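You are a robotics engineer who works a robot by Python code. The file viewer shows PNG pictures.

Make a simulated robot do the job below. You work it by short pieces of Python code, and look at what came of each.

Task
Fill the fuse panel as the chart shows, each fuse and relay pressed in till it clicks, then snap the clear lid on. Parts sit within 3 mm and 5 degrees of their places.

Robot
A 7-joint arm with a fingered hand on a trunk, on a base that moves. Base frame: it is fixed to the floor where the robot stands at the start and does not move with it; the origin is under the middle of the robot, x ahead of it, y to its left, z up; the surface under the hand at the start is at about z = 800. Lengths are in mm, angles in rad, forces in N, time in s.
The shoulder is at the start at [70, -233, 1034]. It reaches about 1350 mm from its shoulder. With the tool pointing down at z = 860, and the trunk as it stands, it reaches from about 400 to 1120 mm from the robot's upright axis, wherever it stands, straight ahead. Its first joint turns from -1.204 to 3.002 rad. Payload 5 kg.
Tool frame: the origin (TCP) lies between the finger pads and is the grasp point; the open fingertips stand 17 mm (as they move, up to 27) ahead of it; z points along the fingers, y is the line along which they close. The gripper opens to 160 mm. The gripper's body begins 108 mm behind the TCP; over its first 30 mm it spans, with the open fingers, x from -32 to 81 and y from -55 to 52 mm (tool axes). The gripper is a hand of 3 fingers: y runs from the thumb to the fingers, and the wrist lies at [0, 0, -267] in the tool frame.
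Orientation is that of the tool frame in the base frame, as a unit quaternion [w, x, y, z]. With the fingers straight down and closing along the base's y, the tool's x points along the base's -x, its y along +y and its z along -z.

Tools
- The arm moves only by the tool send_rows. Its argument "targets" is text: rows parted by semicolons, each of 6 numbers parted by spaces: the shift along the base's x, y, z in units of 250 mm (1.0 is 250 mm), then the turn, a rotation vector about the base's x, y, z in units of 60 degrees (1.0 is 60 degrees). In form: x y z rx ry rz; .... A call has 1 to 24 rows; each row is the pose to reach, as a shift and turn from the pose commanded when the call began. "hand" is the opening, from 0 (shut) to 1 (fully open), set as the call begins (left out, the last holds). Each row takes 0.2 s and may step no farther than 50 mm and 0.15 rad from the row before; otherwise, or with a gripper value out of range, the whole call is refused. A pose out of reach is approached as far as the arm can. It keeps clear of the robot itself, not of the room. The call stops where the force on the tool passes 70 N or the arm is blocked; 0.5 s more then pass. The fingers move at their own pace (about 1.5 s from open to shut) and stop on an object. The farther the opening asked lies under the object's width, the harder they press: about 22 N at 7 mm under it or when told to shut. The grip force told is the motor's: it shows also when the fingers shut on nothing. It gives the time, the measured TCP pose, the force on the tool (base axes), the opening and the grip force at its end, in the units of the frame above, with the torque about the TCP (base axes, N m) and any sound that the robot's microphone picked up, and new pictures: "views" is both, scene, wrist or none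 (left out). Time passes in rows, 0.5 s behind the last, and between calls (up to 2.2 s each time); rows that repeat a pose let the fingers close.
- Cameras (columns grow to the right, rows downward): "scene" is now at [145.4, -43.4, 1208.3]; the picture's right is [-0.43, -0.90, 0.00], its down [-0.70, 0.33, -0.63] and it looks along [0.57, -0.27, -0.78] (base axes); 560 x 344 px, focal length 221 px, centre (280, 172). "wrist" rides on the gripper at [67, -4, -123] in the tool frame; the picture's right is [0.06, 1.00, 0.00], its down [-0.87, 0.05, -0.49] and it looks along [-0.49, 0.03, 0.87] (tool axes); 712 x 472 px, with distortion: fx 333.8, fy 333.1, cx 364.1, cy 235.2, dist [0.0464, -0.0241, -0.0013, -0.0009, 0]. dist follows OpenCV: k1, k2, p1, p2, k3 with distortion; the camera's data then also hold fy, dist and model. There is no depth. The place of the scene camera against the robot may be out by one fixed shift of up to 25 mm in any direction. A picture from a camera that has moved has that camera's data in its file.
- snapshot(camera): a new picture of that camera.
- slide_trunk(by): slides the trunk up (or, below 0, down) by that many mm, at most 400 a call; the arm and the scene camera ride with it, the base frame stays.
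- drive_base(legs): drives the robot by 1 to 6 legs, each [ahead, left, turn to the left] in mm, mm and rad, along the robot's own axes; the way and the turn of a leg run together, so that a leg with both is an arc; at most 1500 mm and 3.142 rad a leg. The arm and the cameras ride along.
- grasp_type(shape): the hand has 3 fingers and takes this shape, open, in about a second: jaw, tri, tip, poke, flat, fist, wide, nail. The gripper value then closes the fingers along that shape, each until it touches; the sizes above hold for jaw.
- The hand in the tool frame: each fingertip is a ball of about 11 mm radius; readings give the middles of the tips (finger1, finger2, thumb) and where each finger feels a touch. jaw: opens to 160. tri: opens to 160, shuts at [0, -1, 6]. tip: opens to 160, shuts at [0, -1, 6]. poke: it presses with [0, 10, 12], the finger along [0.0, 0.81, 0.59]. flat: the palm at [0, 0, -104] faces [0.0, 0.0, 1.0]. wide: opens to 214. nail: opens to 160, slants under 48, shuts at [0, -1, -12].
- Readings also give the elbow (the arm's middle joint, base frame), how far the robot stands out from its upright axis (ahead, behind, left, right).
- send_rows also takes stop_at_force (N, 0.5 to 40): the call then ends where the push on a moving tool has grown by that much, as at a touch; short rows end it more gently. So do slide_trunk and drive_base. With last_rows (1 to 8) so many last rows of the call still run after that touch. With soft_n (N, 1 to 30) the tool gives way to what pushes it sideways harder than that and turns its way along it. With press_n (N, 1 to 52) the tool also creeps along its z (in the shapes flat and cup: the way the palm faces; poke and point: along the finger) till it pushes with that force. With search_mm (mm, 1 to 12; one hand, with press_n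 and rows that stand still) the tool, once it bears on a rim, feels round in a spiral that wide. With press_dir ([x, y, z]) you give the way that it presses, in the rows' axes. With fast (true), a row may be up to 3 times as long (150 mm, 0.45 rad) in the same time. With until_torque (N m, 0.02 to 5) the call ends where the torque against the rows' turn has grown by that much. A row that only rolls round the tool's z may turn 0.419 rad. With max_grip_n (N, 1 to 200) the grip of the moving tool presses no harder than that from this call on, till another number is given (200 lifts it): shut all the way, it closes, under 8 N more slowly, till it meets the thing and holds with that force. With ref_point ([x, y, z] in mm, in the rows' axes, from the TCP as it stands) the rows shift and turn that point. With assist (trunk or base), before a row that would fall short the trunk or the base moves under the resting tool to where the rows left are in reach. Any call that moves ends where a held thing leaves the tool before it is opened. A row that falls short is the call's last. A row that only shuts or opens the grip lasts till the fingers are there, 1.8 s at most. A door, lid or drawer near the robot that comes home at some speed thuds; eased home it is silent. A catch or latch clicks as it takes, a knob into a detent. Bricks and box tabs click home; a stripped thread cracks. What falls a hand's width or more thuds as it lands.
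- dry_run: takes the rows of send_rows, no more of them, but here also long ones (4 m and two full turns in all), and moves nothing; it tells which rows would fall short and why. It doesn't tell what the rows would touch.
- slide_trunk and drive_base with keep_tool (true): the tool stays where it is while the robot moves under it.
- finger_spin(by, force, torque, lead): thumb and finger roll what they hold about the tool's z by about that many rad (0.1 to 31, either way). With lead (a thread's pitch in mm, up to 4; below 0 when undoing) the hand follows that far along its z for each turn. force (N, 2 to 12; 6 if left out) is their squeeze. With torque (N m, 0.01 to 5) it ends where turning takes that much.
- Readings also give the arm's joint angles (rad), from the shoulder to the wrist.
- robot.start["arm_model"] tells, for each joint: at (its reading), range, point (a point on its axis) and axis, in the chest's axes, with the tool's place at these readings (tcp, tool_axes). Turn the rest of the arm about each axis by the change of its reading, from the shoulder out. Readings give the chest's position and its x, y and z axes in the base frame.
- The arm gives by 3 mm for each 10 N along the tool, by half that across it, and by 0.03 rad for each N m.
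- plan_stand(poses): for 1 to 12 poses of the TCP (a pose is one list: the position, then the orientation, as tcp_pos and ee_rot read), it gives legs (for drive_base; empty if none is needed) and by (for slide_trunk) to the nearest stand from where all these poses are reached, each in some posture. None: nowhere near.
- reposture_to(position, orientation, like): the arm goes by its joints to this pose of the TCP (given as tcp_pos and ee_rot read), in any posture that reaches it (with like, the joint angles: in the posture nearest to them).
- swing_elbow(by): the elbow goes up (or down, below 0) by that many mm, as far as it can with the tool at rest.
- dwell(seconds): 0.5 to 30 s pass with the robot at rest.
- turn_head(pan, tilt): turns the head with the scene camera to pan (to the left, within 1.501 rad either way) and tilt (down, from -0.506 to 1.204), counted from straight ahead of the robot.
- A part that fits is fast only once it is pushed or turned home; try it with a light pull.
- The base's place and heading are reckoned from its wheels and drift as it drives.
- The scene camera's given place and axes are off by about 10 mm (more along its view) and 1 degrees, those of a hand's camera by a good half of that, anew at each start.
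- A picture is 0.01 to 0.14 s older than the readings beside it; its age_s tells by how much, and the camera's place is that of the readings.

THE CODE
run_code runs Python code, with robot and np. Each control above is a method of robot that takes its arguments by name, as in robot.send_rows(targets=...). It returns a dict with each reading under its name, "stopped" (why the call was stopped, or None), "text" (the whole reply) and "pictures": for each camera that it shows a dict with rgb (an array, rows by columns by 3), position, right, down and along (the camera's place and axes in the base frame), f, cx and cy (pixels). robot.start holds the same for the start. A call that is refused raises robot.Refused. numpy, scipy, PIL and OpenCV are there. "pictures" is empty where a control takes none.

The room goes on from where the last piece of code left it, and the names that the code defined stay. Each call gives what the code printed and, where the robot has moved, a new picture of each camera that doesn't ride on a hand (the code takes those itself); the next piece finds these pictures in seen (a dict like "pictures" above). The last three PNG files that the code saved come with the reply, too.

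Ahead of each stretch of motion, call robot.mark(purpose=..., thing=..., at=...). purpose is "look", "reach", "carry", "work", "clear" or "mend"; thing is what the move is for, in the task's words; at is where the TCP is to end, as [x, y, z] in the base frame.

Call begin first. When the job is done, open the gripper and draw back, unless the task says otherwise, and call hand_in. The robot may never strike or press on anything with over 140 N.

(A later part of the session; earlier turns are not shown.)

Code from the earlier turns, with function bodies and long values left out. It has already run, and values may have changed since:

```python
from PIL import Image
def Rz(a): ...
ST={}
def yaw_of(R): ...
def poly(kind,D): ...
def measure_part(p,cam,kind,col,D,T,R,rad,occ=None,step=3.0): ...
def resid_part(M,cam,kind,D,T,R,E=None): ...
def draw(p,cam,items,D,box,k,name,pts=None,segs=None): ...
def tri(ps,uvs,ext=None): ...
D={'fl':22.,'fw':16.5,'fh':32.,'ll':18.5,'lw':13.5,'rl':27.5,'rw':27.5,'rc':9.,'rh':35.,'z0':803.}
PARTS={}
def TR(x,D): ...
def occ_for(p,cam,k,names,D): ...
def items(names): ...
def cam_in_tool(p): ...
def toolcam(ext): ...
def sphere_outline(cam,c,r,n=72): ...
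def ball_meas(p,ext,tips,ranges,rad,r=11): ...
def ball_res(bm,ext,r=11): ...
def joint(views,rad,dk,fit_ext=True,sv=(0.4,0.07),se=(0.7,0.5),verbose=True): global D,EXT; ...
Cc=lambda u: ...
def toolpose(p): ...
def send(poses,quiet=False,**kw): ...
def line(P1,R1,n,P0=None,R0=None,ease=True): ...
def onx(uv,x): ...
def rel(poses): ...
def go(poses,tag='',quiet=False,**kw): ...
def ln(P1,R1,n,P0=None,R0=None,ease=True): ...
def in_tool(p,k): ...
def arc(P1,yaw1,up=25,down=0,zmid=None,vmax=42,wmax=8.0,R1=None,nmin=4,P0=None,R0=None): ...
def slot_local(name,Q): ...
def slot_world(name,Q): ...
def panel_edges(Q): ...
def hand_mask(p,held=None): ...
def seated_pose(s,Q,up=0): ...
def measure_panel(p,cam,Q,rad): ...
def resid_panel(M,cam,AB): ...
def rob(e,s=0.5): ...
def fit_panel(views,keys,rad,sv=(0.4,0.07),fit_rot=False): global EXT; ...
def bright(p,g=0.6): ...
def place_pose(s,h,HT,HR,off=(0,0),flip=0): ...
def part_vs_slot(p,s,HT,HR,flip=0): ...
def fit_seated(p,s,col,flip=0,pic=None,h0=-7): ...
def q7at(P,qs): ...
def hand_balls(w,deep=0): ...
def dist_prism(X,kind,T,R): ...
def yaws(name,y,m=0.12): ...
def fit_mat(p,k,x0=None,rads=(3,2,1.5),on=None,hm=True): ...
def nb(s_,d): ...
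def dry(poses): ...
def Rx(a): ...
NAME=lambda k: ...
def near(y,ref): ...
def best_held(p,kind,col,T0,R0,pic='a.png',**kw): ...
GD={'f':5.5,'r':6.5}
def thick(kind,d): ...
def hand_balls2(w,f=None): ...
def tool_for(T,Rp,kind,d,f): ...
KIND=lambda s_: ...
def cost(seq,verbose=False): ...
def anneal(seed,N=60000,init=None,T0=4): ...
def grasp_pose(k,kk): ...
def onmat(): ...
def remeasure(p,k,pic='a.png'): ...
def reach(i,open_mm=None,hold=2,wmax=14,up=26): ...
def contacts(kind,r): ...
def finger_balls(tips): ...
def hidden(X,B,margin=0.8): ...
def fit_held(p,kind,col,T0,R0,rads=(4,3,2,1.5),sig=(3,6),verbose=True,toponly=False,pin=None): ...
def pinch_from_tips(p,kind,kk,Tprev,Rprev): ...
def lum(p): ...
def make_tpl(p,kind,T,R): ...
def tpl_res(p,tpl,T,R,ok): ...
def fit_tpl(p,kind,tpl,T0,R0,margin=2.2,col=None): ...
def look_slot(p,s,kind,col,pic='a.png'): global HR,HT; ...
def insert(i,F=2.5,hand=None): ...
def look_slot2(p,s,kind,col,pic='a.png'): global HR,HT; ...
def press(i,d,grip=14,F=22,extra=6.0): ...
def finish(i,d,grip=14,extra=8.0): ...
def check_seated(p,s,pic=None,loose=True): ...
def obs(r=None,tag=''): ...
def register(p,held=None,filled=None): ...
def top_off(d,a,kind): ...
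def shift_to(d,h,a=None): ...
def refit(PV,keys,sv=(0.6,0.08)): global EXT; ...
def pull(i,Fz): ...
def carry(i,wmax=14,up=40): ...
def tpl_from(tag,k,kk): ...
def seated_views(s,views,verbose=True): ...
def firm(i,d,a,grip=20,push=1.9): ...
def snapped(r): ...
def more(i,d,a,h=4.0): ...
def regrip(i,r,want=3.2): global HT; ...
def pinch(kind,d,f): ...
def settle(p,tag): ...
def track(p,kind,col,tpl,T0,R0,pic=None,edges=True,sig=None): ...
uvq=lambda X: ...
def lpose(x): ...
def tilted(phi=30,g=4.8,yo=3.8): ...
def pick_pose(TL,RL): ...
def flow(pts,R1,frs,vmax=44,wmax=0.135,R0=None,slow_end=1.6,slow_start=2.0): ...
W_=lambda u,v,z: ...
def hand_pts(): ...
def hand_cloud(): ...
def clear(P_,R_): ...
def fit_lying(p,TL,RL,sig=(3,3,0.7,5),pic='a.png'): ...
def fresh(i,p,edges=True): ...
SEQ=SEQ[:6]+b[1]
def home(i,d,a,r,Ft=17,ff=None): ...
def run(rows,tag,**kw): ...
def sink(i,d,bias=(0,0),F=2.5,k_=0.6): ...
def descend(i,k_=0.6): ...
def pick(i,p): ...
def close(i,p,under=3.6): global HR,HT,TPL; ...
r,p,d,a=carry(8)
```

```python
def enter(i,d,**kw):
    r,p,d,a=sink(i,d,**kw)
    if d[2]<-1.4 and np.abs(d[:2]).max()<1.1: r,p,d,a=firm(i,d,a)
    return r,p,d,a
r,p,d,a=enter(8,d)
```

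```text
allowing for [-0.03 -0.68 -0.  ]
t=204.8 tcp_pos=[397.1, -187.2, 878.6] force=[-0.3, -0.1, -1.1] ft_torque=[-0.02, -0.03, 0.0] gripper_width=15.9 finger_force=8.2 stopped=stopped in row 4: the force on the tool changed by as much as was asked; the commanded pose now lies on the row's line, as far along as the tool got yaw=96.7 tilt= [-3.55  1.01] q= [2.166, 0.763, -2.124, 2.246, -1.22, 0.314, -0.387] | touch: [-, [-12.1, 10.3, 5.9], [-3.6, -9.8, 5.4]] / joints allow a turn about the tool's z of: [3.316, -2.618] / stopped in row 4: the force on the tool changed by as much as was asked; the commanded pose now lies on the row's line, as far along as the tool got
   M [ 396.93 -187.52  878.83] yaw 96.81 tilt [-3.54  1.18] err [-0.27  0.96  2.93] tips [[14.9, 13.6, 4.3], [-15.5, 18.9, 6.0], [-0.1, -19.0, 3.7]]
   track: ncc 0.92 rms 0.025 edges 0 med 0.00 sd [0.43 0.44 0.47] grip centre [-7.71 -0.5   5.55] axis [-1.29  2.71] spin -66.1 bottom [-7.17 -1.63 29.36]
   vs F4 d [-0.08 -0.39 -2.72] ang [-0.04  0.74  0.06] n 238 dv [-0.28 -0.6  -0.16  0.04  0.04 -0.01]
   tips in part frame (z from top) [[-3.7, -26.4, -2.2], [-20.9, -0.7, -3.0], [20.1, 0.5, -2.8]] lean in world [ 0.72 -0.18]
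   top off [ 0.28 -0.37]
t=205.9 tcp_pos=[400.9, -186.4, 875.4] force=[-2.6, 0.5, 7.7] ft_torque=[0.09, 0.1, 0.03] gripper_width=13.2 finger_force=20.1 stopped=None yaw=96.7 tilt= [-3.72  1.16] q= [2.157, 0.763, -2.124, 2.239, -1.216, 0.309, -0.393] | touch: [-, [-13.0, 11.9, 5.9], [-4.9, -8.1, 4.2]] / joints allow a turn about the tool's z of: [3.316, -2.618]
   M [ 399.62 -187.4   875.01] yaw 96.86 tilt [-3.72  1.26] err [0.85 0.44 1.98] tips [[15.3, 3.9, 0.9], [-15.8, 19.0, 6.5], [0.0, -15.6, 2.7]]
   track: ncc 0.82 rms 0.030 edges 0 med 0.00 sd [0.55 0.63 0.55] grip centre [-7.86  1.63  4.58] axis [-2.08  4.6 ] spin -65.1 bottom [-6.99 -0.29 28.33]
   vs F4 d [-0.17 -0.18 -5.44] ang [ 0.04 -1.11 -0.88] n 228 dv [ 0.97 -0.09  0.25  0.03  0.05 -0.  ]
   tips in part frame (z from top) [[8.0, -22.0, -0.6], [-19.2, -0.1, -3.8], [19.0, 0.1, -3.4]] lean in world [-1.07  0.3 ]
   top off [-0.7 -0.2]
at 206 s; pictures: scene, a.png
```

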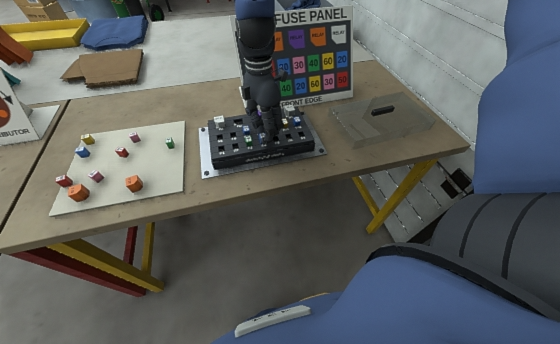

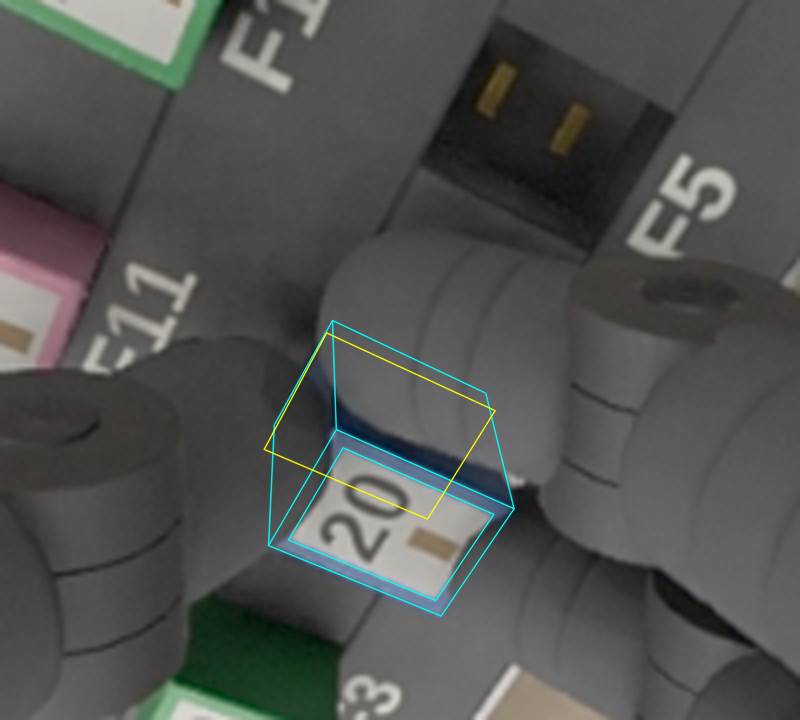

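```python
r,p,d,a=home(8,d,a,r,ff=0.6)
if snapped(r): pull(8,r['force'][2])
```

```text
t=206.8 tcp_pos=[402.2, -185.3, 870.0] force=[-4.6, -0.3, 13.8] ft_torque=[0.12, 0.15, 0.07] gripper_width=13.9 finger_force=20.2 stopped=None yaw=96.9 tilt= [-3.72  1.15] q= [2.145, 0.759, -2.126, 2.232, -1.213, 0.302, -0.396] | touch: [-, [-11.8, 13.0, 5.3], [-4.2, -6.6, 4.4]] / joints allow a turn about the tool's z of: [3.316, -2.618] / heard: snap
   M [ 401.41 -186.27  869.3 ] yaw 96.84 tilt [-3.88  1.37] err [1.82 1.58 3.55] tips [[15.3, 3.9, 0.9], [-15.2, 19.7, 6.1], [-0.9, -14.7, 3.3]]
   track: ncc 0.92 rms 0.027 edges 0 med 0.00 sd [0.53 0.57 0.52] grip centre [-7.81  2.89  3.65] axis [-2.51  3.53] spin -65.1 bottom [-6.77  1.42 27.42]
   vs F4 d [ -0.01  -0.01 -10.46] ang [-0.76 -0.12 -0.91] n 217 dv [ 0.91 -0.7   0.24  0.06  0.07 -0.04]
   tips in part frame (z from top) [[9.0, -21.4, -1.8], [-18.5, -0.4, -4.7], [18.8, 1.2, -4.6]] lean in world [0.11 0.77]
   top off [-0.07  0.36]
t=207.6 tcp_pos=[399.9, -186.9, 871.1] force=[-3.1, 1.1, -8.3] ft_torque=[-0.04, 0.06, 0.0] gripper_width=13.1 finger_force=19.7 stopped=None yaw=96.7 tilt= [-3.63  1.08] q= [2.15, 0.761, -2.121, 2.239, -1.22, 0.305, -0.391] | touch: [-, [-12.2, 11.8, 6.0], [-3.6, -8.0, 4.1]] / joints allow a turn about the tool's z of: [3.316, -2.618]
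   M [ 399.94 -187.47  871.75] yaw 96.95 tilt [-3.74  1.15] err [-0.49 -0.39 -7.81] tips [[15.3, 3.9, 0.9], [-15.2, 19.2, 5.8], [-0.1, -16.4, 4.4]]
   track: ncc 0.80 rms 0.024 edges 0 med 0.00 sd [0.5  0.56 0.52] grip centre [-7.56  1.7   5.14] axis [-1.33  2.32] spin -65.5 bottom [-7.    0.73 28.95]
   vs F4 d [-0.05 -0.6  -9.04] ang [-0.34  1.28 -0.57] n 222 dv [ 0.38 -0.2  -0.14  0.04  0.01  0.09]
SEATED F4 lean [-0.34  1.28 -0.57] top off [ 0.56 -0.43]
at 208 s; pictures: scene, a.png
```

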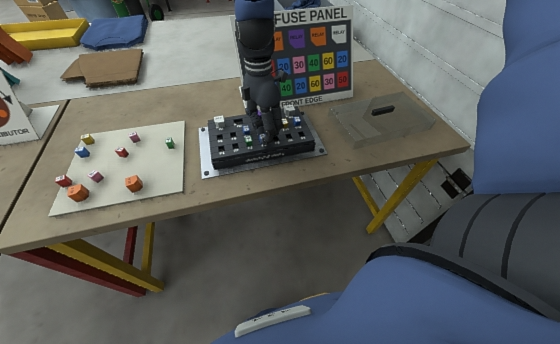

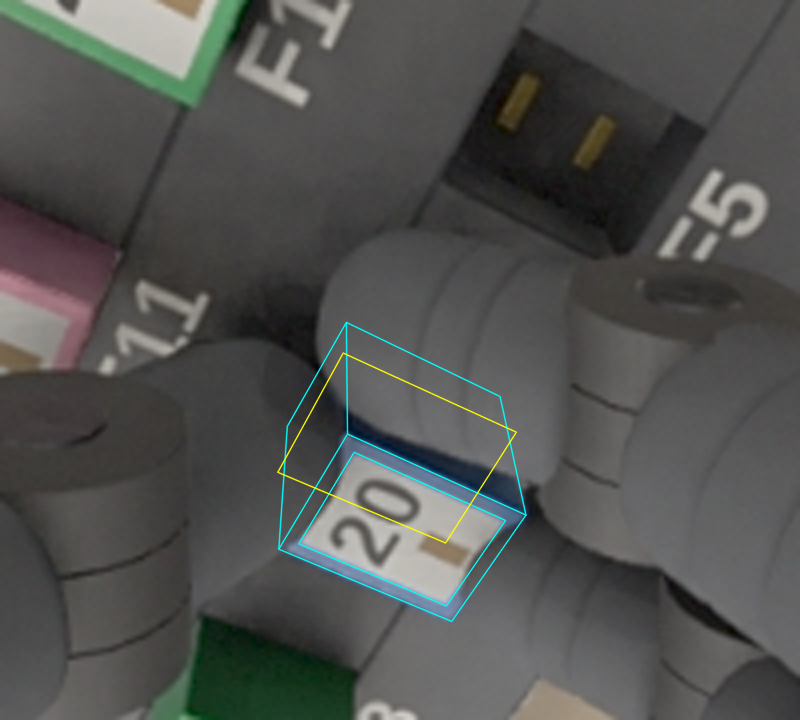

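```python
def reach(i,open_mm=None,hold=2,wmax=15,up=26,shift=2.0):
    k,s_,kk=SEQ[i]; G,R,y,w=grasp_pose(k,kk)
    robot.mark(purpose='reach',thing='%s for %s'%(NAME(k),s_),at=G.tolist())
    R0=ST['MR'].copy(); sh=R0[:,1]*shift; sh[2]=0; P0=ST['M']+sh
    rows=[(ST['M']+sh*min(1,(j+1)/2),R0) for j in range(hold)]+arc(G+[0,0,33],y,up=up,down=16,zmid=925,R1=R,wmax=wmax,vmax=46,P0=P0,R0=R0)
    r,p=run(rows,'reach '+k,hand=(w+12 if open_mm is None else open_mm)/160); remeasure(p,k); return r,p
r,p=reach(9,open_mm=22,hold=3)
```

```text
reach RoA 15 rows, step 46 mm 0.21 rad
t=211.0 tcp_pos=[468.3, 177.1, 880.6] force=[1.0, 0.0, -0.1] ft_torque=[0.0, -0.01, -0.03] gripper_width=22.6 finger_force=0.0 stopped=None yaw=-169.0 tilt= [-0.22 -1.29] q= [2.119, 0.061, -1.995, 1.918, -1.051, 0.391, -1.606] | joints allow a turn about the tool's z of: [4.712, -1.571]
   M [467.83 177.12 880.8 ] yaw -168.93 tilt [-0.27 -1.27] err [0.59 1.61 4.58] tips [[15.2, 20.9, 6.4], [-15.5, 22.3, 5.8], [0.0, -22.8, 4.7]]
   part RoA was [457.62 173.98  83.02] now [457.21 175.94  83.14] n 117 med 0.22
at 211 s; pictures: scene, a.png
```

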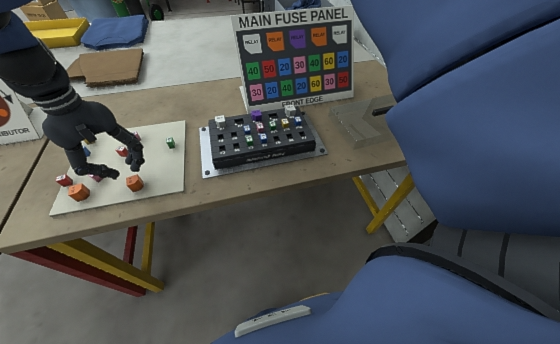

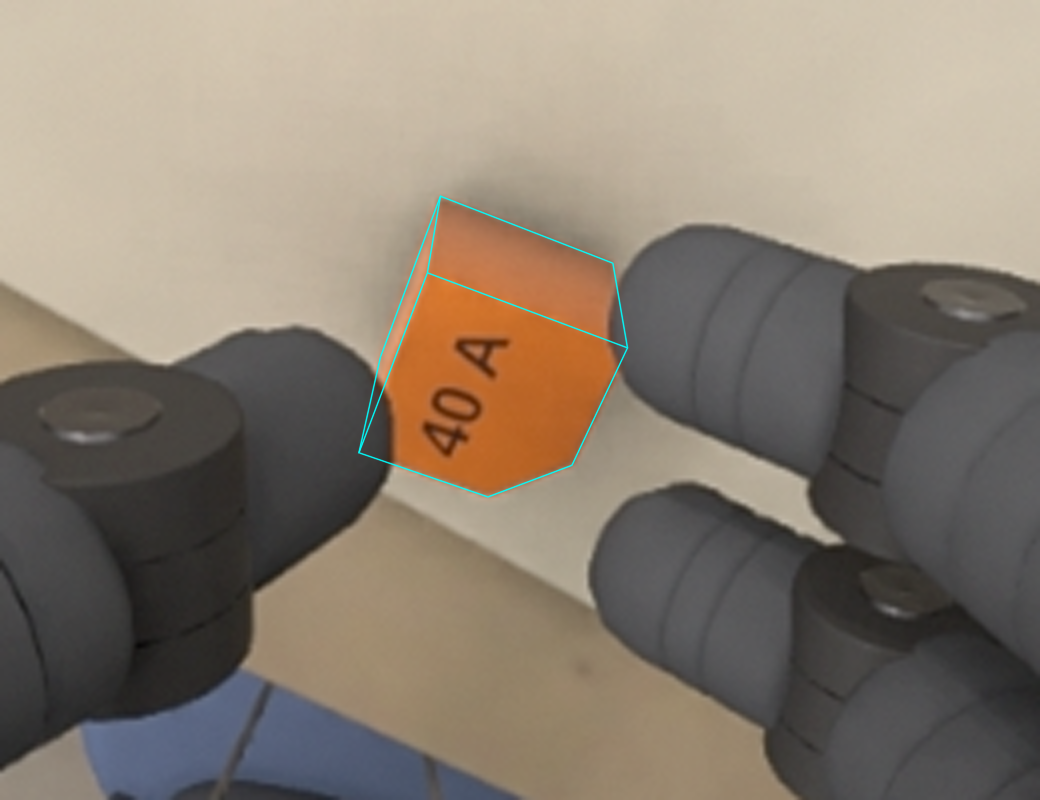

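```python
r,p=pick(9,p)
```

```text
allowing for [0.35 0.97 0.  ]
t=212.2 tcp_pos=[469.1, 177.0, 842.2] force=[-0.1, -1.1, 0.6] ft_torque=[-0.01, 0.0, 0.01] gripper_width=35.6 finger_force=0.1 stopped=None yaw=-169.0 tilt= [-0.22 -1.29] q= [2.073, 0.044, -2.03, 1.916, -1.026, 0.337, -1.597] | joints allow a turn about the tool's z of: [4.712, -1.571]
   M [468.28 177.21 842.62] yaw -168.93 tilt [-0.31 -1.24] err [ 1.09 -1.17 -1.51] tips [[15.2, 28.0, 6.3], [-14.9, 28.0, 5.9], [0.0, -29.3, 5.1]]
   part RoA was [457.21 175.94  83.14] now [457.29 174.98  83.76] n 183 med 0.29
   held: sd [0.18 0.06 0.29 0.2  0.24 0.22] n 193 med 0.19 grip centre [-10.62   0.01   4.08] axis [0.13 1.22] spin -72.6
   part off by [-0.93  0.52 -1.32] turned [-0.37 -0.63 -0.8 ]
t=213.7 tcp_pos=[469.1, 177.0, 842.2] force=[-0.3, 0.5, -0.6] ft_torque=[-0.01, 0.02, -0.02] gripper_width=21.7 finger_force=7.6 stopped=None yaw=-169.0 tilt= [-0.22 -1.29] q= [2.073, 0.044, -2.03, 1.916, -1.026, 0.335, -1.597] | mean force: [-0.05, -0.05, -0.06] / touch: [-, [-12.2, 13.6, 5.6], [-3.2, -13.2, 5.6]] / joints allow a turn about the tool's z of: [4.712, -1.571]
   M [468.3  177.21 842.61] yaw -168.93 tilt [-0.29 -1.23] err [ 0.02  0.01 -0.01] tips [[15.0, 16.8, 5.1], [-14.2, 22.0, 5.5], [0.2, -22.0, 3.9]]
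   track: ncc 0.94 rms 0.018 edges 77 med 0.18 sd [0.21 0.22 0.17] grip centre [-10.51  -0.77   3.75] axis [-0.95  1.89] spin -70.2 bottom [-10.07  -1.65  30.18]
   tips in part frame (z from top) [[-7.9, -30.0, -6.7], [-22.7, -4.2, -6.4], [23.6, -2.9, -6.5]] lean in world [-0.28 -0.81]
at 214 s; pictures: scene, a.png
```

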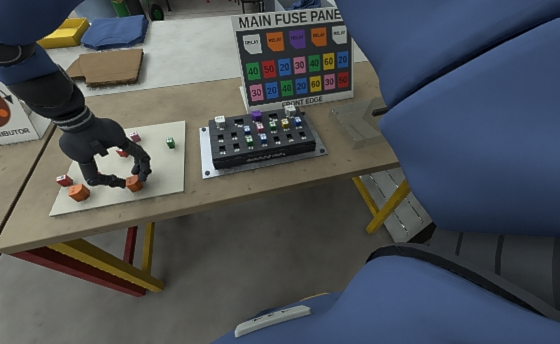

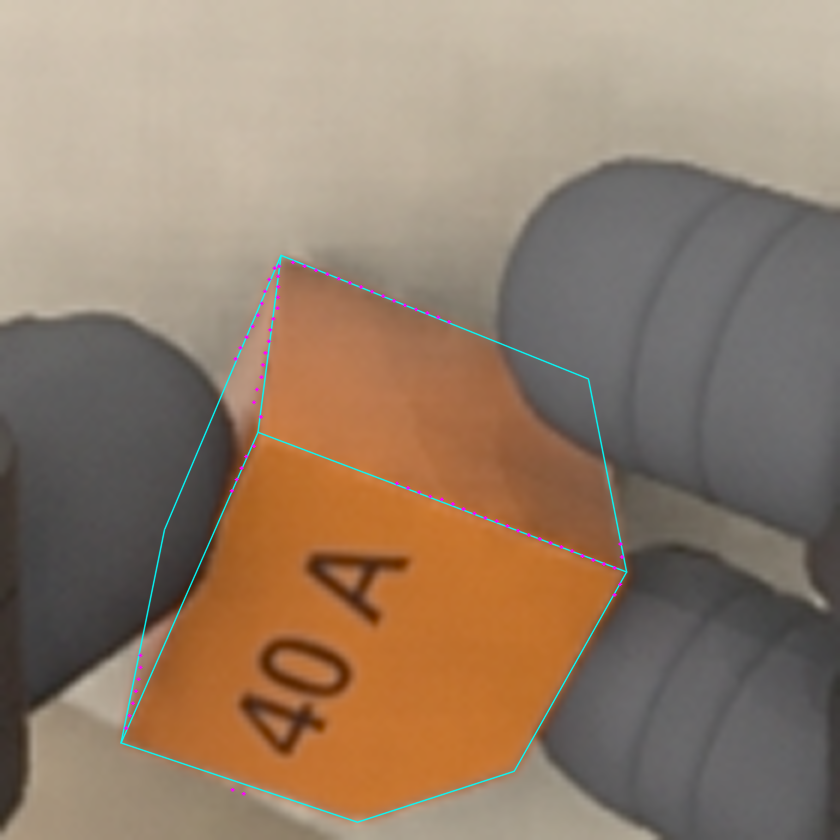

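```python
r,p,d,a=carry(9)
```

```text
carry RoA 16 rows, step 44 mm 0.21 rad
t=217.4 tcp_pos=[480.4, -275.1, 887.1] force=[-0.4, -0.5, 0.0] ft_torque=[0.04, -0.02, -0.01] gripper_width=22.4 finger_force=7.5 stopped=None yaw=92.8 tilt= [-1.97  0.92] q= [2.187, 0.813, -2.197, 2.033, -1.258, 0.33, -0.592] | touch: [-, [-12.2, 13.9, 6.1], [-3.6, -12.0, 5.3]] / joints allow a turn about the tool's z of: [3.491, -2.443]
   M [ 479.79 -276.19  888.22] yaw 92.76 tilt [-2.11  0.93] err [-0.09 -1.51 -1.45] tips [[15.5, 15.5, 3.9], [-14.2, 22.0, 5.5], [-0.6, -20.1, 4.5]]
   track: ncc 0.93 rms 0.020 edges 117 med 0.43 sd [0.25 0.29 0.21] grip centre [-10.63  -0.61   4.  ] axis [-1.73  2.04] spin -69.9 bottom [-9.83 -1.55 30.41]
   vs R4 d [-0.21 -1.33  5.63] ang [-0.67 -0.25 -0.22] n 161 dv [ 0.25  0.39  0.46  0.01  0.   -0.06]
   tips in part frame (z from top) [[-6.1, -30.1, -5.6], [-22.5, -4.4, -6.1], [21.7, -2.7, -7.0]] lean in world [-0.04  0.71]
at 217 s; pictures: scene, a.png
```

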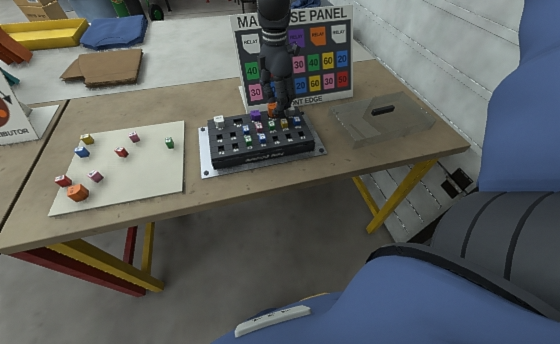

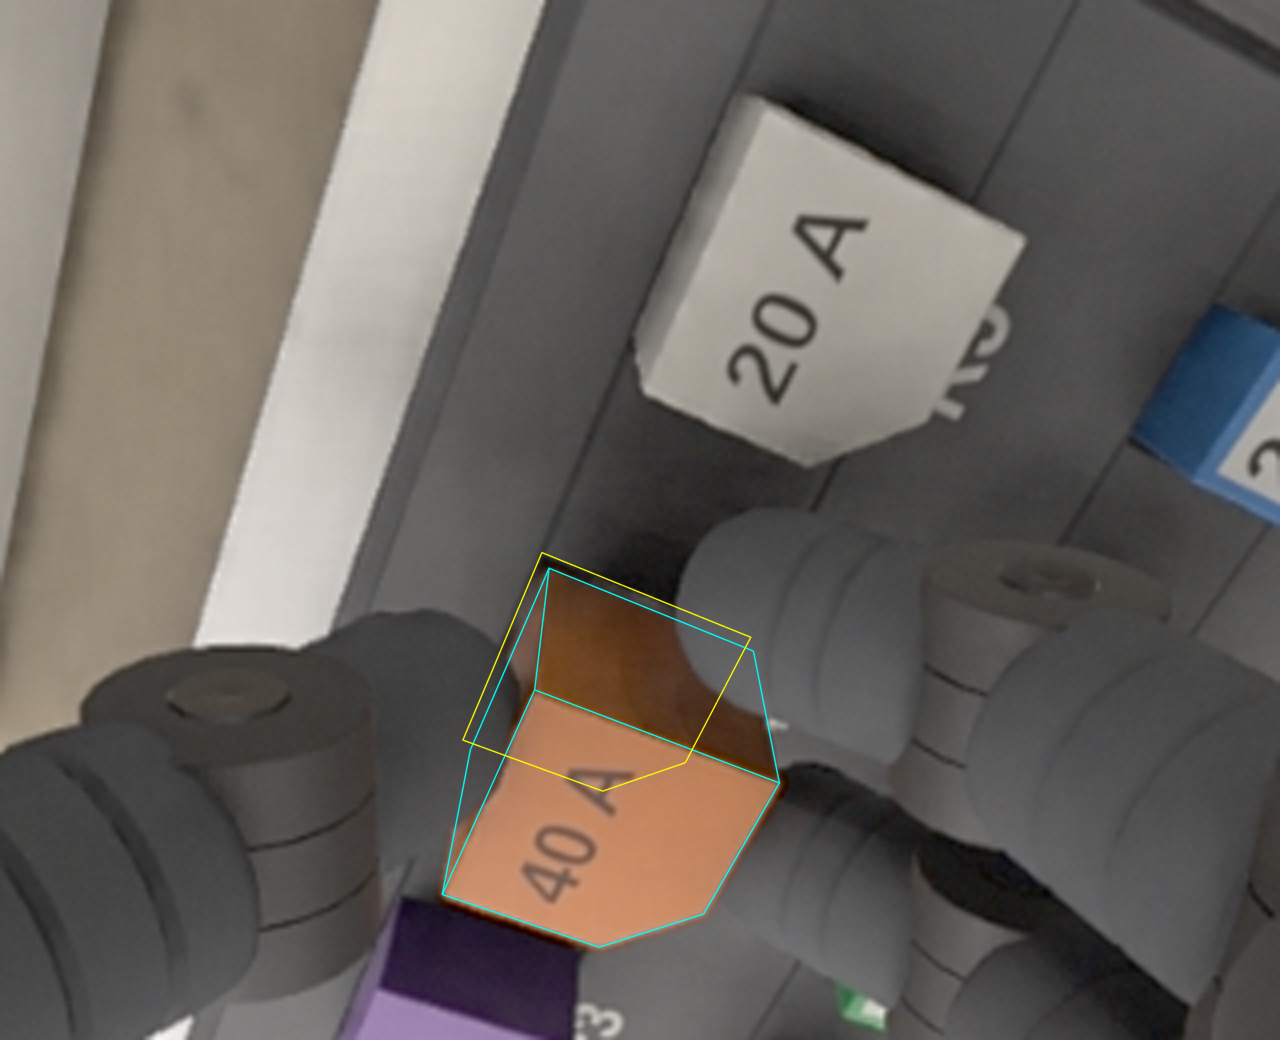

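```python
r,p,d,a=enter(9,d,k_=0.4)
```

```text
allowing for [-0.04 -0.6  -0.  ]
t=218.9 tcp_pos=[479.5, -273.6, 880.7] force=[0.2, 0.1, -0.8] ft_torque=[-0.01, 0.01, -0.02] gripper_width=22.3 finger_force=8.0 stopped=stopped in row 4: the force on the tool changed by as much as was asked; the commanded pose now lies on the row's line, as far along as the tool got yaw=92.8 tilt= [-1.97  0.92] q= [2.173, 0.812, -2.197, 2.033, -1.251, 0.318, -0.59] | touch: [-, [-11.9, 14.3, 5.8], [-3.2, -12.0, 4.1]] / joints allow a turn about the tool's z of: [3.491, -2.443] / stopped in row 4: the force on the tool changed by as much as was asked; the commanded pose now lies on the row's line, as far along as the tool got
   M [ 479.47 -274.37  880.5 ] yaw 92.77 tilt [-1.99  1.  ] err [-0.56  0.71  3.61] tips [[15.5, 15.5, 3.9], [-14.2, 22.0, 5.5], [-0.6, -20.1, 4.5]]
   track: ncc 0.95 rms 0.020 edges 89 med 0.32 sd [0.49 0.47 0.45] grip centre [-10.85  -0.58   4.15] axis [-1.24  1.03] spin -69.9 bottom [-10.28  -1.05  30.59]
   vs R4 d [-0.81  0.46 -2.75] ang [-0.48  0.76 -0.25] n 164 dv [-0.44 -0.19  0.65  0.04 -0.   -0.03]
   tips in part frame (z from top) [[-6.0, -30.3, -5.5], [-22.4, -4.6, -6.4], [21.8, -2.9, -6.4]] lean in world [0.87 0.23]
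   top off [-0.38  0.73]
t=220.1 tcp_pos=[483.0, -273.6, 876.9] force=[1.0, 0.2, 7.1] ft_torque=[0.06, 0.03, 0.05] gripper_width=18.5 finger_force=20.1 stopped=None yaw=92.8 tilt= [-1.89  1.17] q= [2.168, 0.813, -2.196, 2.03, -1.248, 0.314, -0.593] | touch: [-, [-13.4, 15.3, 6.1], [-2.8, -10.2, 4.5]] / joints allow a turn about the tool's z of: [3.491, -2.443]
   M [ 481.66 -274.42  876.83] yaw 92.91 tilt [-1.87  1.05] err [-0.06  0.75  2.59] tips [[15.2, 7.7, 1.3], [-14.2, 22.3, 6.9], [0.5, -18.3, 4.1]]
   track: ncc 0.90 rms 0.021 edges 70 med 0.36 sd [0.5  0.48 0.46] grip centre [-10.8    1.39   3.52] axis [-1.4   3.97] spin -69.9 bottom [-10.15  -0.44  29.89]
   vs R4 d [-0.36  0.57 -4.69] ang [ 0.46 -2.06 -0.07] n 162 dv [ 0.56  0.5  -0.06  0.01  0.06  0.03]
   tips in part frame (z from top) [[3.1, -26.6, -3.5], [-21.0, -4.0, -7.3], [22.3, -3.9, -7.7]] lean in world [-2.11  0.17]
   top off [-1.51  0.31]
at 220 s; pictures: scene, a.png
```

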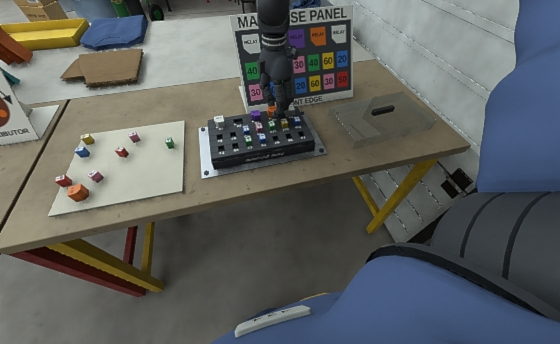

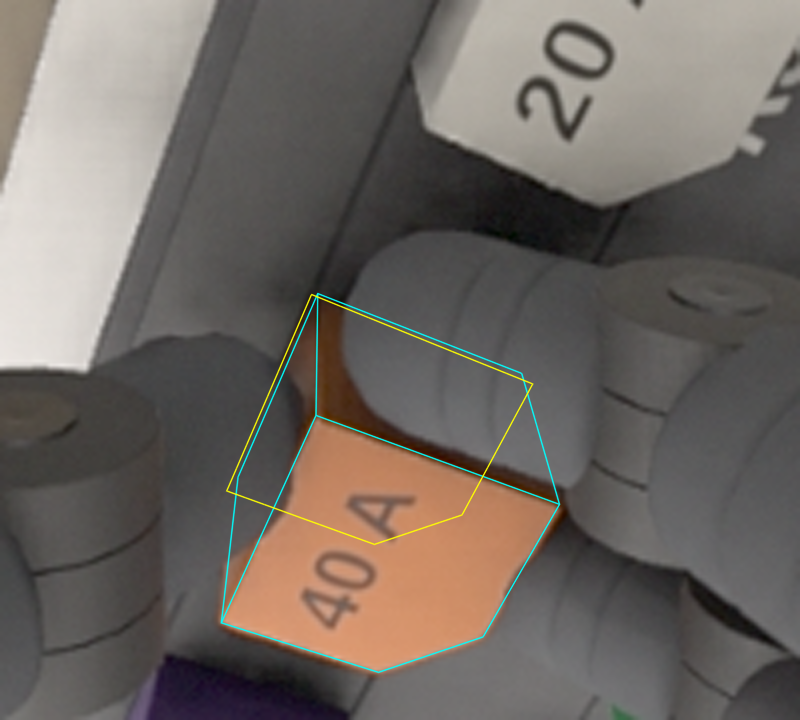

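```python
r,p,d,a=home(9,d,a,r,Ft=17)
if snapped(r): pull(9,r['force'][2])
```

```text
t=221.1 tcp_pos=[483.6, -274.5, 869.9] force=[-1.0, -0.8, 11.9] ft_torque=[0.11, 0.15, 0.06] gripper_width=18.6 finger_force=20.5 stopped=None yaw=92.8 tilt= [-2.13  1.08] q= [2.154, 0.812, -2.197, 2.021, -1.243, 0.309, -0.599] | touch: [-, [-12.7, 16.7, 5.2], [-2.8, -10.2, 4.8]] / joints allow a turn about the tool's z of: [3.491, -2.443] / heard: snap
   M [ 483.17 -274.93  870.68] yaw 92.93 tilt [-2.05  1.19] err [0.92 0.16 3.62] tips [[15.0, 5.9, 1.0], [-15.3, 23.8, 6.4], [-0.4, -17.6, 3.0]]
   track: ncc 0.89 rms 0.018 edges 52 med 0.27 sd [0.5  0.57 0.49] grip centre [-10.76   2.15   2.81] axis [-0.38  3.2 ] spin -69.4 bottom [-10.59   0.67  29.21]
   vs R4 d [  0.03   0.84 -10.56] ang [ 1.24 -0.79 -0.61] n 165 dv [0.39 0.44 0.45 0.02 0.05 0.02]
   tips in part frame (z from top) [[5.7, -25.4, -3.7], [-22.0, -3.4, -7.8], [22.1, -2.8, -6.9]] lean in world [-1.13 -0.95]
   top off [-0.41  0.15]
t=221.8 tcp_pos=[483.5, -274.3, 871.1] force=[-1.3, 2.6, -7.5] ft_torque=[-0.05, -0.01, 0.03] gripper_width=17.5 finger_force=20.0 stopped=None yaw=92.8 tilt= [-2.13  0.92] q= [2.159, 0.813, -2.194, 2.026, -1.251, 0.311, -0.595] | touch: [-, [-12.6, 16.0, 6.3], [-3.7, -10.0, 4.5]] / joints allow a turn about the tool's z of: [3.491, -2.443]
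   M [ 482.34 -274.8   872.02] yaw 92.86 tilt [-2.2   1.07] err [-0.24 -0.37 -8.86] tips [[15.0, 5.9, 1.0], [-13.9, 22.9, 6.9], [-0.4, -19.1, 4.4]]
   track: ncc 0.89 rms 0.018 edges 58 med 0.28 sd [0.5  0.53 0.49] grip centre [-10.39   1.55   3.71] axis [0.12 2.39] spin -69.6 bottom [-10.44   0.45  30.13]
   vs R4 d [-0.11  0.07 -9.69] ang [ 1.25  0.22 -0.44] n 165 dv [ 0.21  0.15 -0.3   0.04  0.03 -0.01]
SEATED R4 lean [ 1.25  0.22 -0.44] top off [ 0.01 -0.63]
at 222 s; pictures: scene, a.png
```

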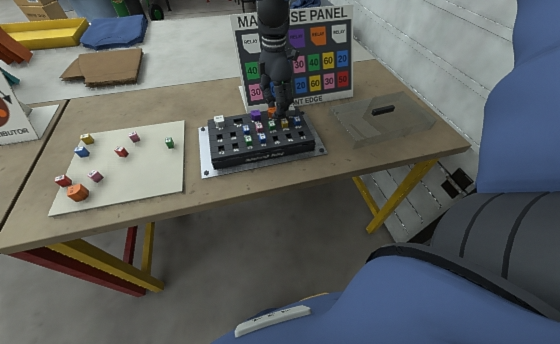

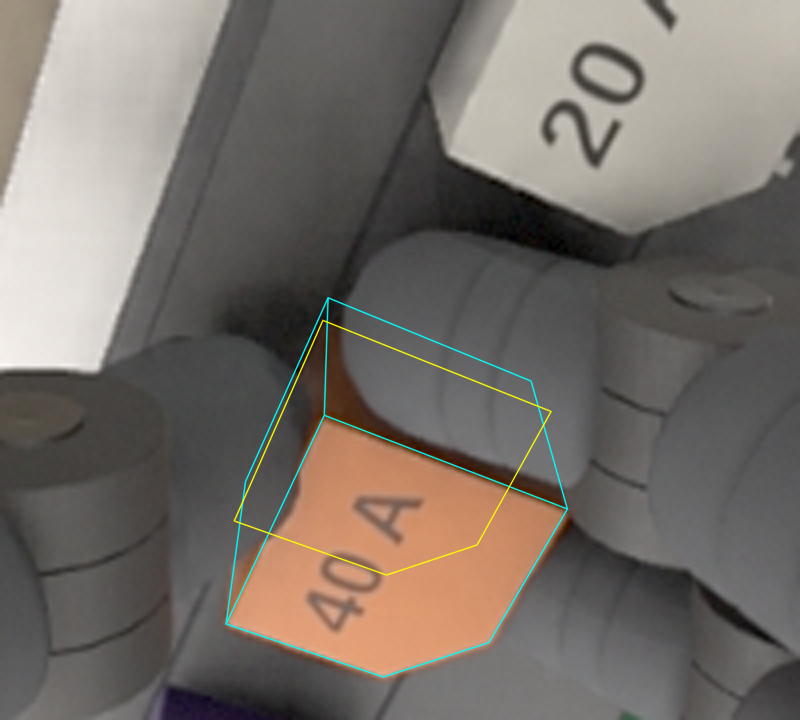

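```python
r,p=reach(10,hold=3,shift=0.8)
```

```text
reach yB 20 rows, step 45 mm 0.18 rad
t=228.2 tcp_pos=[719.5, 267.5, 878.7] force=[-0.2, -0.7, -0.2] ft_torque=[0.03, 0.0, 0.0] gripper_width=29.7 finger_force=0.1 stopped=None yaw=-164.0 tilt= [ 0.11 -1.6 ] q= [1.991, -0.264, -2.178, 1.073, -1.136, 0.675, -2.171] | joints allow a turn about the tool's z of: [5.236, -1.222]
   M [719.18 265.9  878.67] yaw -163.95 tilt [ 0.01 -1.55] err [-0.35 -1.37  5.07] tips [[15.3, 24.2, 5.7], [-15.4, 25.6, 5.8], [0.3, -25.9, 5.9]]
   part yB was [712.36 264.82  85.23] now [712.91 265.24  82.19] n 143 med 0.13
at 228 s; pictures: scene, a.png
```

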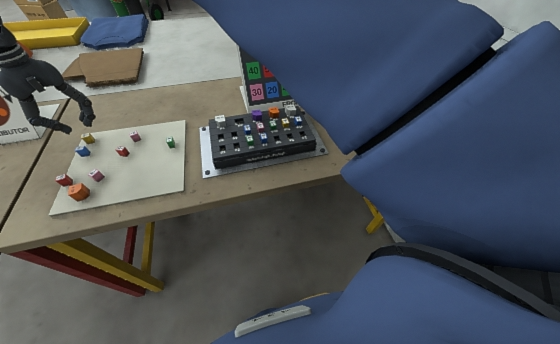

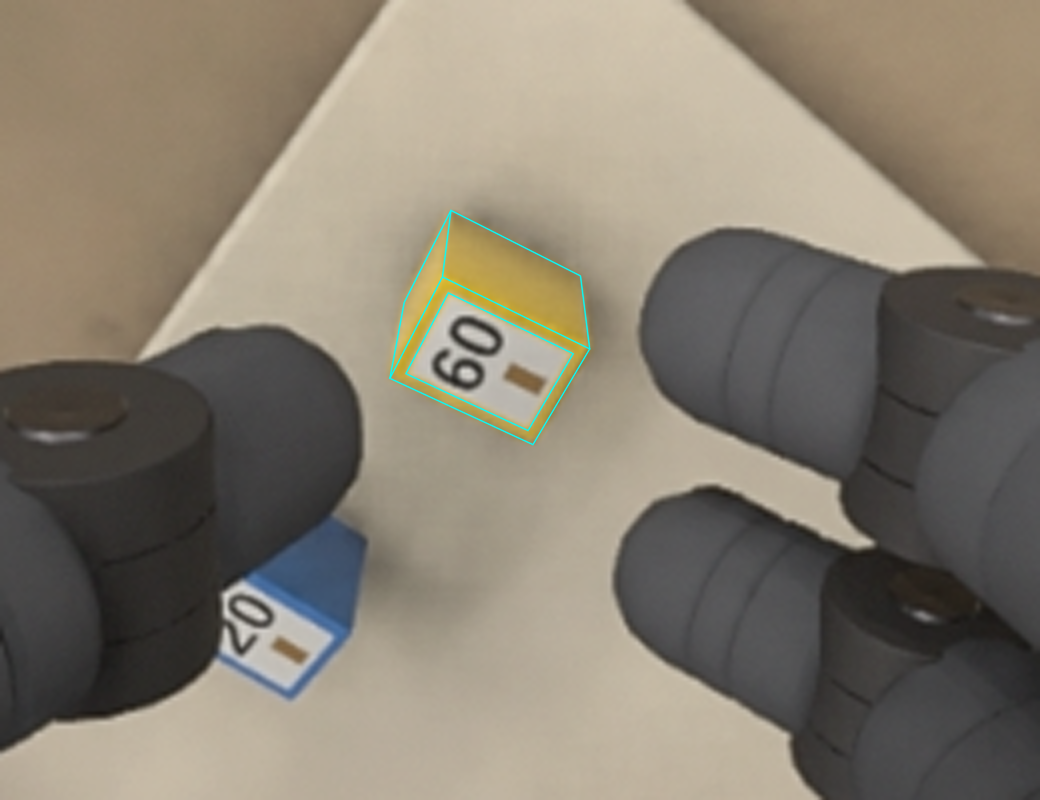

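```python
def descend(i,k_=0.6,dz=0.9):
    k,s_,kk=SEQ[i]; G,R,y,w=grasp_pose(k,kk); G=G+[0,0,dz]; h=ST['M'][2]-G[2]
    dy=(yaw_of(R)-yaw_of(ST['MR'])+180)%360-180; Rk=Rz(dy if abs(dy)>1.5 else 0)@ST['MR']
    t,Rn,_=pinch(PARTS[k]['kind'],*kk); gl=np.array([0,0,poly(PARTS[k]['kind'],D)[1]-GD[PARTS[k]['kind']]]); c=t+Rn@gl; G=G+R@c-Rk@c+k_*ST['err']; print('   allowing for',k_*ST['err']); ST['err']=np.zeros(3)
    r,p=go([(G+[0,0,h*f],Rk) for f in (0.75,0.42,0.14,0.0)],'at '+k,hand=(w+12)/160); remeasure(p,k); return r,p
def pick(i,p,**kw):
    r,p=descend(i,**kw); return close(i,p)
r,p=pick(10,p,dz=1.6)
```

```text
allowing for [-0.21 -0.82  0.  ]
t=230.0 tcp_pos=[721.9, 268.5, 841.0] force=[0.3, -0.2, 0.6] ft_torque=[0.04, 0.01, -0.02] gripper_width=29.7 finger_force=0.2 stopped=None yaw=-167.0 tilt= [-0.17 -1.52] q= [1.941, -0.267, -2.183, 1.058, -1.126, 0.639, -2.119] | joints allow a turn about the tool's z of: [5.236, -1.222]
   M [721.53 267.83 841.07] yaw -167.09 tilt [-0.16 -1.55] err [ 1.57  1.38 -1.16] tips [[15.3, 24.2, 5.7], [-15.4, 25.6, 5.8], [0.3, -25.9, 5.9]]
   part yB was [712.91 265.24  82.19] now [712.72 266.53  82.33] n 174 med 0.14
   held: sd [0.24 0.05 0.4  0.22 0.26 0.28] n 172 med 0.08 grip centre [-8.91 -0.83  5.99] axis [-0.36  1.75] spin -69.4
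   part off by [-1.41 -1.03  0.59] turned [-0.04 -0.31 -0.27]
t=231.5 tcp_pos=[721.9, 268.5, 841.1] force=[0.7, -0.2, 0.5] ft_torque=[-0.01, 0.0, 0.02] gripper_width=17.4 finger_force=8.1 stopped=None yaw=-167.0 tilt= [-0.07 -1.39] q= [1.941, -0.267, -2.183, 1.058, -1.126, 0.639, -2.119] | mean force: [0.23, 0.14, 0.04] / touch: [-, [-12.5, 12.2, 4.5], [-3.5, -7.8, 3.8]] / joints allow a turn about the tool's z of: [5.236, -1.222]
   M [721.55 267.84 841.16] yaw -167.09 tilt [-0.14 -1.55] err [0.02 0.   0.09] tips [[15.6, 13.6, 5.3], [-14.6, 20.4, 5.8], [0.0, -17.8, 3.1]]
   track: ncc 0.96 rms 0.027 edges 48 med 0.07 sd [0.25 0.29 0.23] grip centre [-8.91  0.98  5.38] axis [-1.83  4.77] spin -66.2 bottom [-8.15 -1.   29.12]
   tips in part frame (z from top) [[-1.6, -27.5, -3.3], [-20.0, -2.6, -2.2], [20.9, -0.6, -3.2]] lean in world [-0.57 -3.51]
at 232 s; pictures: scene, a.png
```

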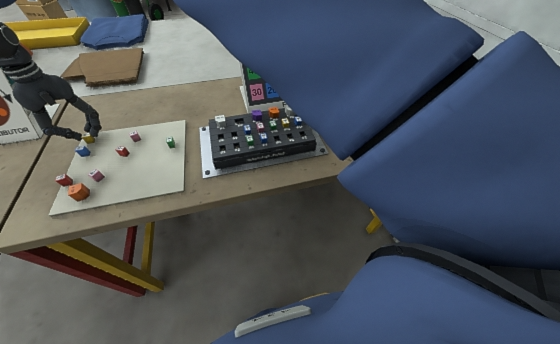

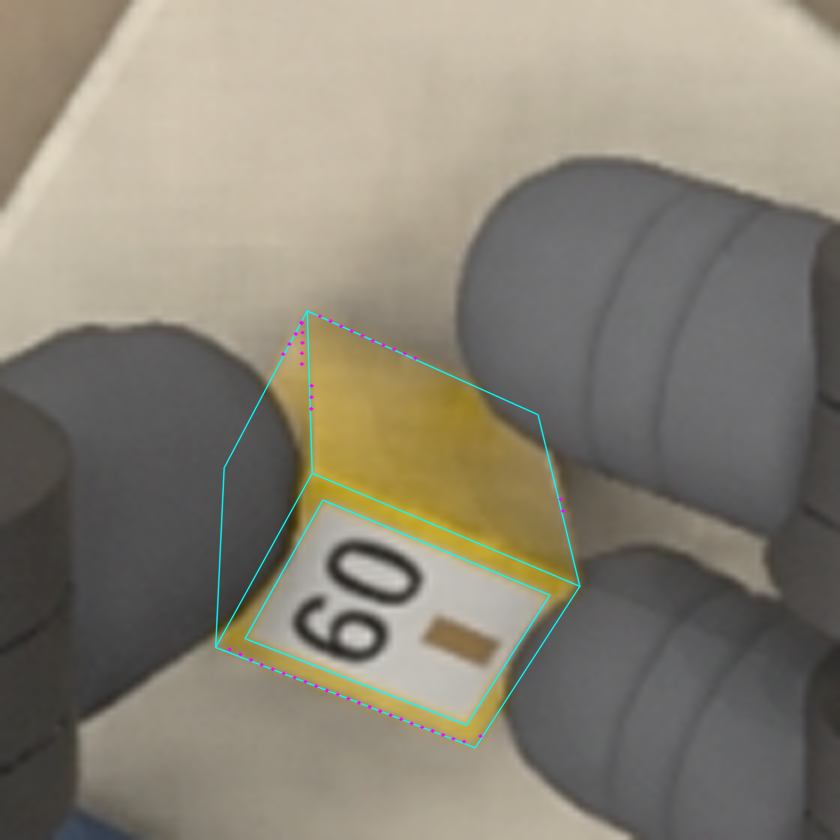

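```python
r,p,d,a=carry(10)
```

```text
carry yB 19 rows, step 44 mm 0.19 rad
t=236.4 tcp_pos=[387.2, -226.0, 887.3] force=[-0.5, -0.2, 0.7] ft_torque=[-0.02, -0.02, 0.01] gripper_width=16.7 finger_force=8.0 stopped=None yaw=96.8 tilt= [-5.12  1.48] q= [2.187, 0.84, -2.133, 2.243, -1.271, 0.349, -0.471] | touch: [-, [-12.0, 12.1, 5.3], [-3.9, -9.0, 4.1]] / joints allow a turn about the tool's z of: [3.491, -2.443]
   M [ 386.14 -226.25  887.8 ] yaw 96.82 tilt [-5.09  1.49] err [-0.96  0.62 -0.65] tips [[15.6, 13.6, 5.3], [-14.3, 18.7, 5.9], [0.5, -18.2, 3.8]]
   track: ncc 0.94 rms 0.023 edges 45 med 0.28 sd [0.3  0.37 0.28] grip centre [-8.34  0.45  4.86] axis [-1.32  3.39] spin -65.9 bottom [-7.79 -0.96 28.65]
   vs F5 d [-1.15 -0.5   6.95] ang [ 0.06  1.69 -0.14] n 168 dv [ 0.21 -0.55  0.13  0.02  0.03 -0.02]
   tips in part frame (z from top) [[-2.3, -27.2, -3.8], [-19.1, -2.0, -3.4], [20.7, -0.5, -3.9]] lean in world [ 1.59 -0.56]
at 236 s; pictures: scene, a.png
```

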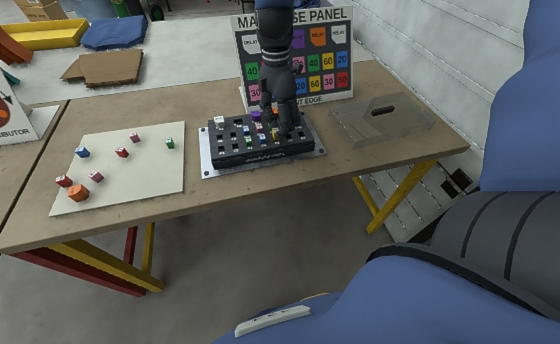

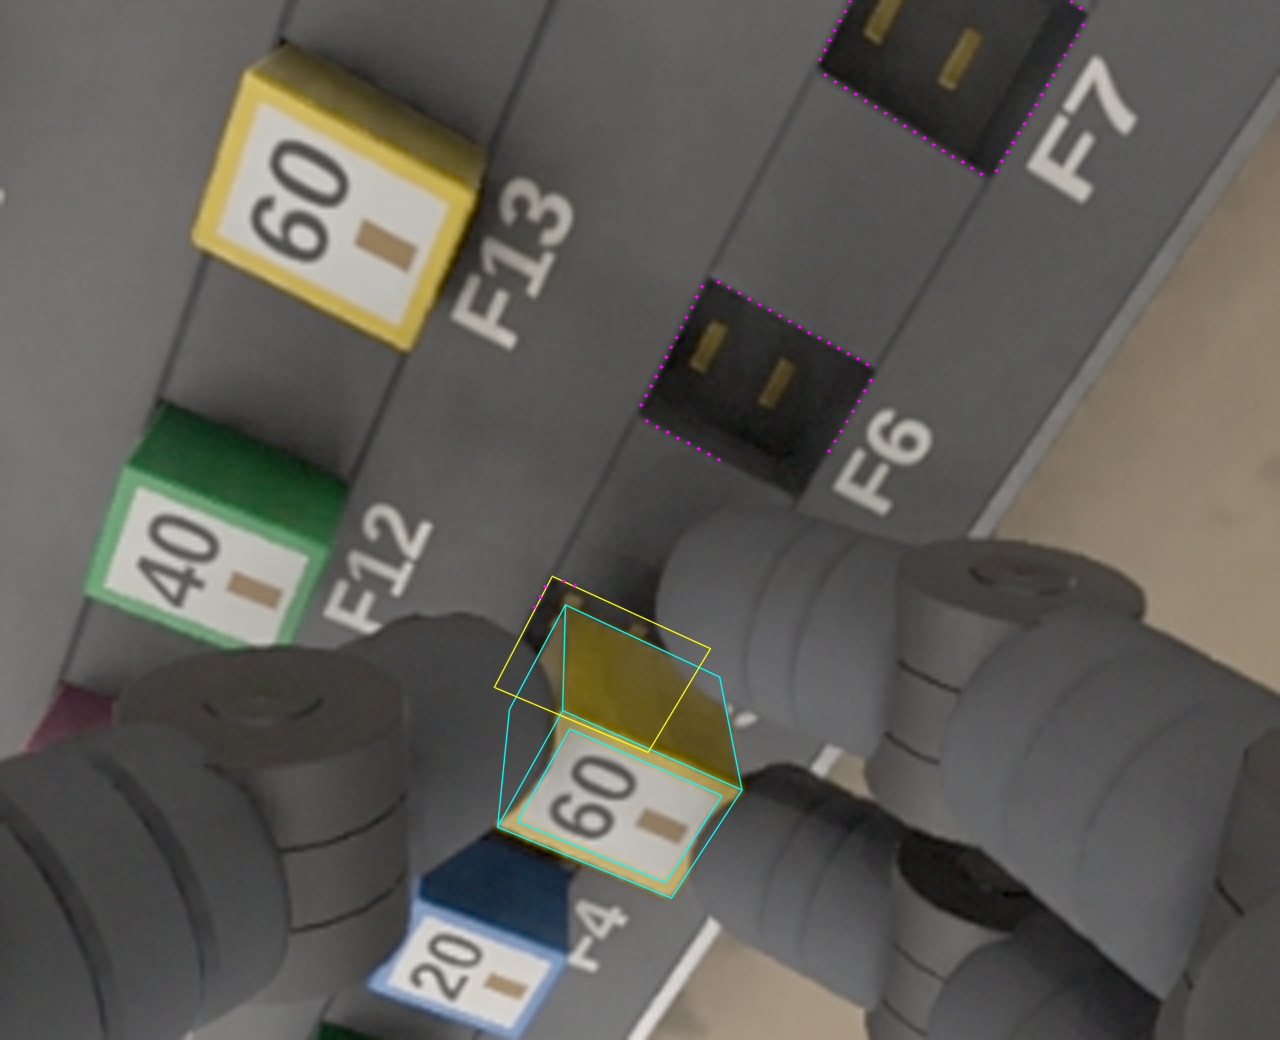

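```python
r,p,d,a=enter(10,d,k_=0.4)
```

```text
allowing for [-0.38  0.25 -0.  ]
t=238.0 tcp_pos=[387.5, -226.8, 878.7] force=[1.9, 0.0, 0.5] ft_torque=[0.0, -0.02, 0.01] gripper_width=16.9 finger_force=8.2 stopped=stopped in row 4: the force on the tool changed by as much as was asked; the commanded pose now lies on the row's line, as far along as the tool got yaw=96.8 tilt= [-5.03  1.4 ] q= [2.173, 0.84, -2.133, 2.241, -1.267, 0.332, -0.471] | touch: [-, [-11.7, 10.8, 3.9], [-4.0, -8.5, 4.7]] / joints allow a turn about the tool's z of: [3.491, -2.443] / stopped in row 4: the force on the tool changed by as much as was asked; the commanded pose now lies on the row's line, as far along as the tool got
   M [ 387.22 -227.05  879.05] yaw 96.82 tilt [-5.07  1.58] err [ 0.45 -0.7   4.1 ] tips [[15.6, 13.6, 5.3], [-14.3, 18.7, 5.9], [0.5, -18.2, 3.8]]
   track: ncc 0.95 rms 0.023 edges 0 med 0.00 sd [0.48 0.54 0.49] grip centre [-8.41  0.27  4.77] axis [-1.1  4.1] spin -66.2 bottom [-7.95 -1.43 28.54]
   vs F5 d [-0.17 -0.16 -1.43] ang [0.61 1.15 0.13] n 162 dv [0.55 0.2  0.26 0.04 0.05 0.02]
   tips in part frame (z from top) [[-2.5, -27.3, -3.6], [-19.3, -2.0, -3.3], [20.5, -0.7, -4.1]] lean in world [ 0.92 -0.92]
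   top off [ 0.39 -0.45]
t=239.0 tcp_pos=[388.9, -225.2, 873.9] force=[0.0, -0.9, 7.7] ft_torque=[0.07, 0.03, 0.01] gripper_width=13.1 finger_force=20.2 stopped=None yaw=96.8 tilt= [-5.12  1.48] q= [2.161, 0.838, -2.135, 2.236, -1.264, 0.325, -0.475] | touch: [-, [-11.8, 13.7, 5.2], [-4.5, -6.5, 3.9]] / joints allow a turn about the tool's z of: [3.491, -2.443]
   M [ 388.17 -226.03  874.08] yaw 96.94 tilt [-5.15  1.52] err [0.21 0.5  2.02] tips [[15.3, 4.2, 1.1], [-15.5, 20.3, 5.6], [0.1, -15.2, 3.1]]
   track: ncc 0.90 rms 0.027 edges 0 med 0.00 sd [0.45 0.57 0.52] grip centre [-8.75  2.64  4.73] axis [-1.21  6.09] spin -65.0 bottom [-8.25  0.11 28.43]
   vs F5 d [-0.42  0.43 -6.  ] ang [ 1.29 -0.67 -0.97] n 163 dv [ 0.24 -0.22 -0.19  0.02  0.    0.05]
   tips in part frame (z from top) [[9.1, -22.4, -0.3], [-18.8, -1.3, -2.4], [20.0, -0.5, -4.1]] lean in world [-1.03 -1.02]
   top off [-0.75 -0.19]
at 239 s; pictures: scene, a.png
```

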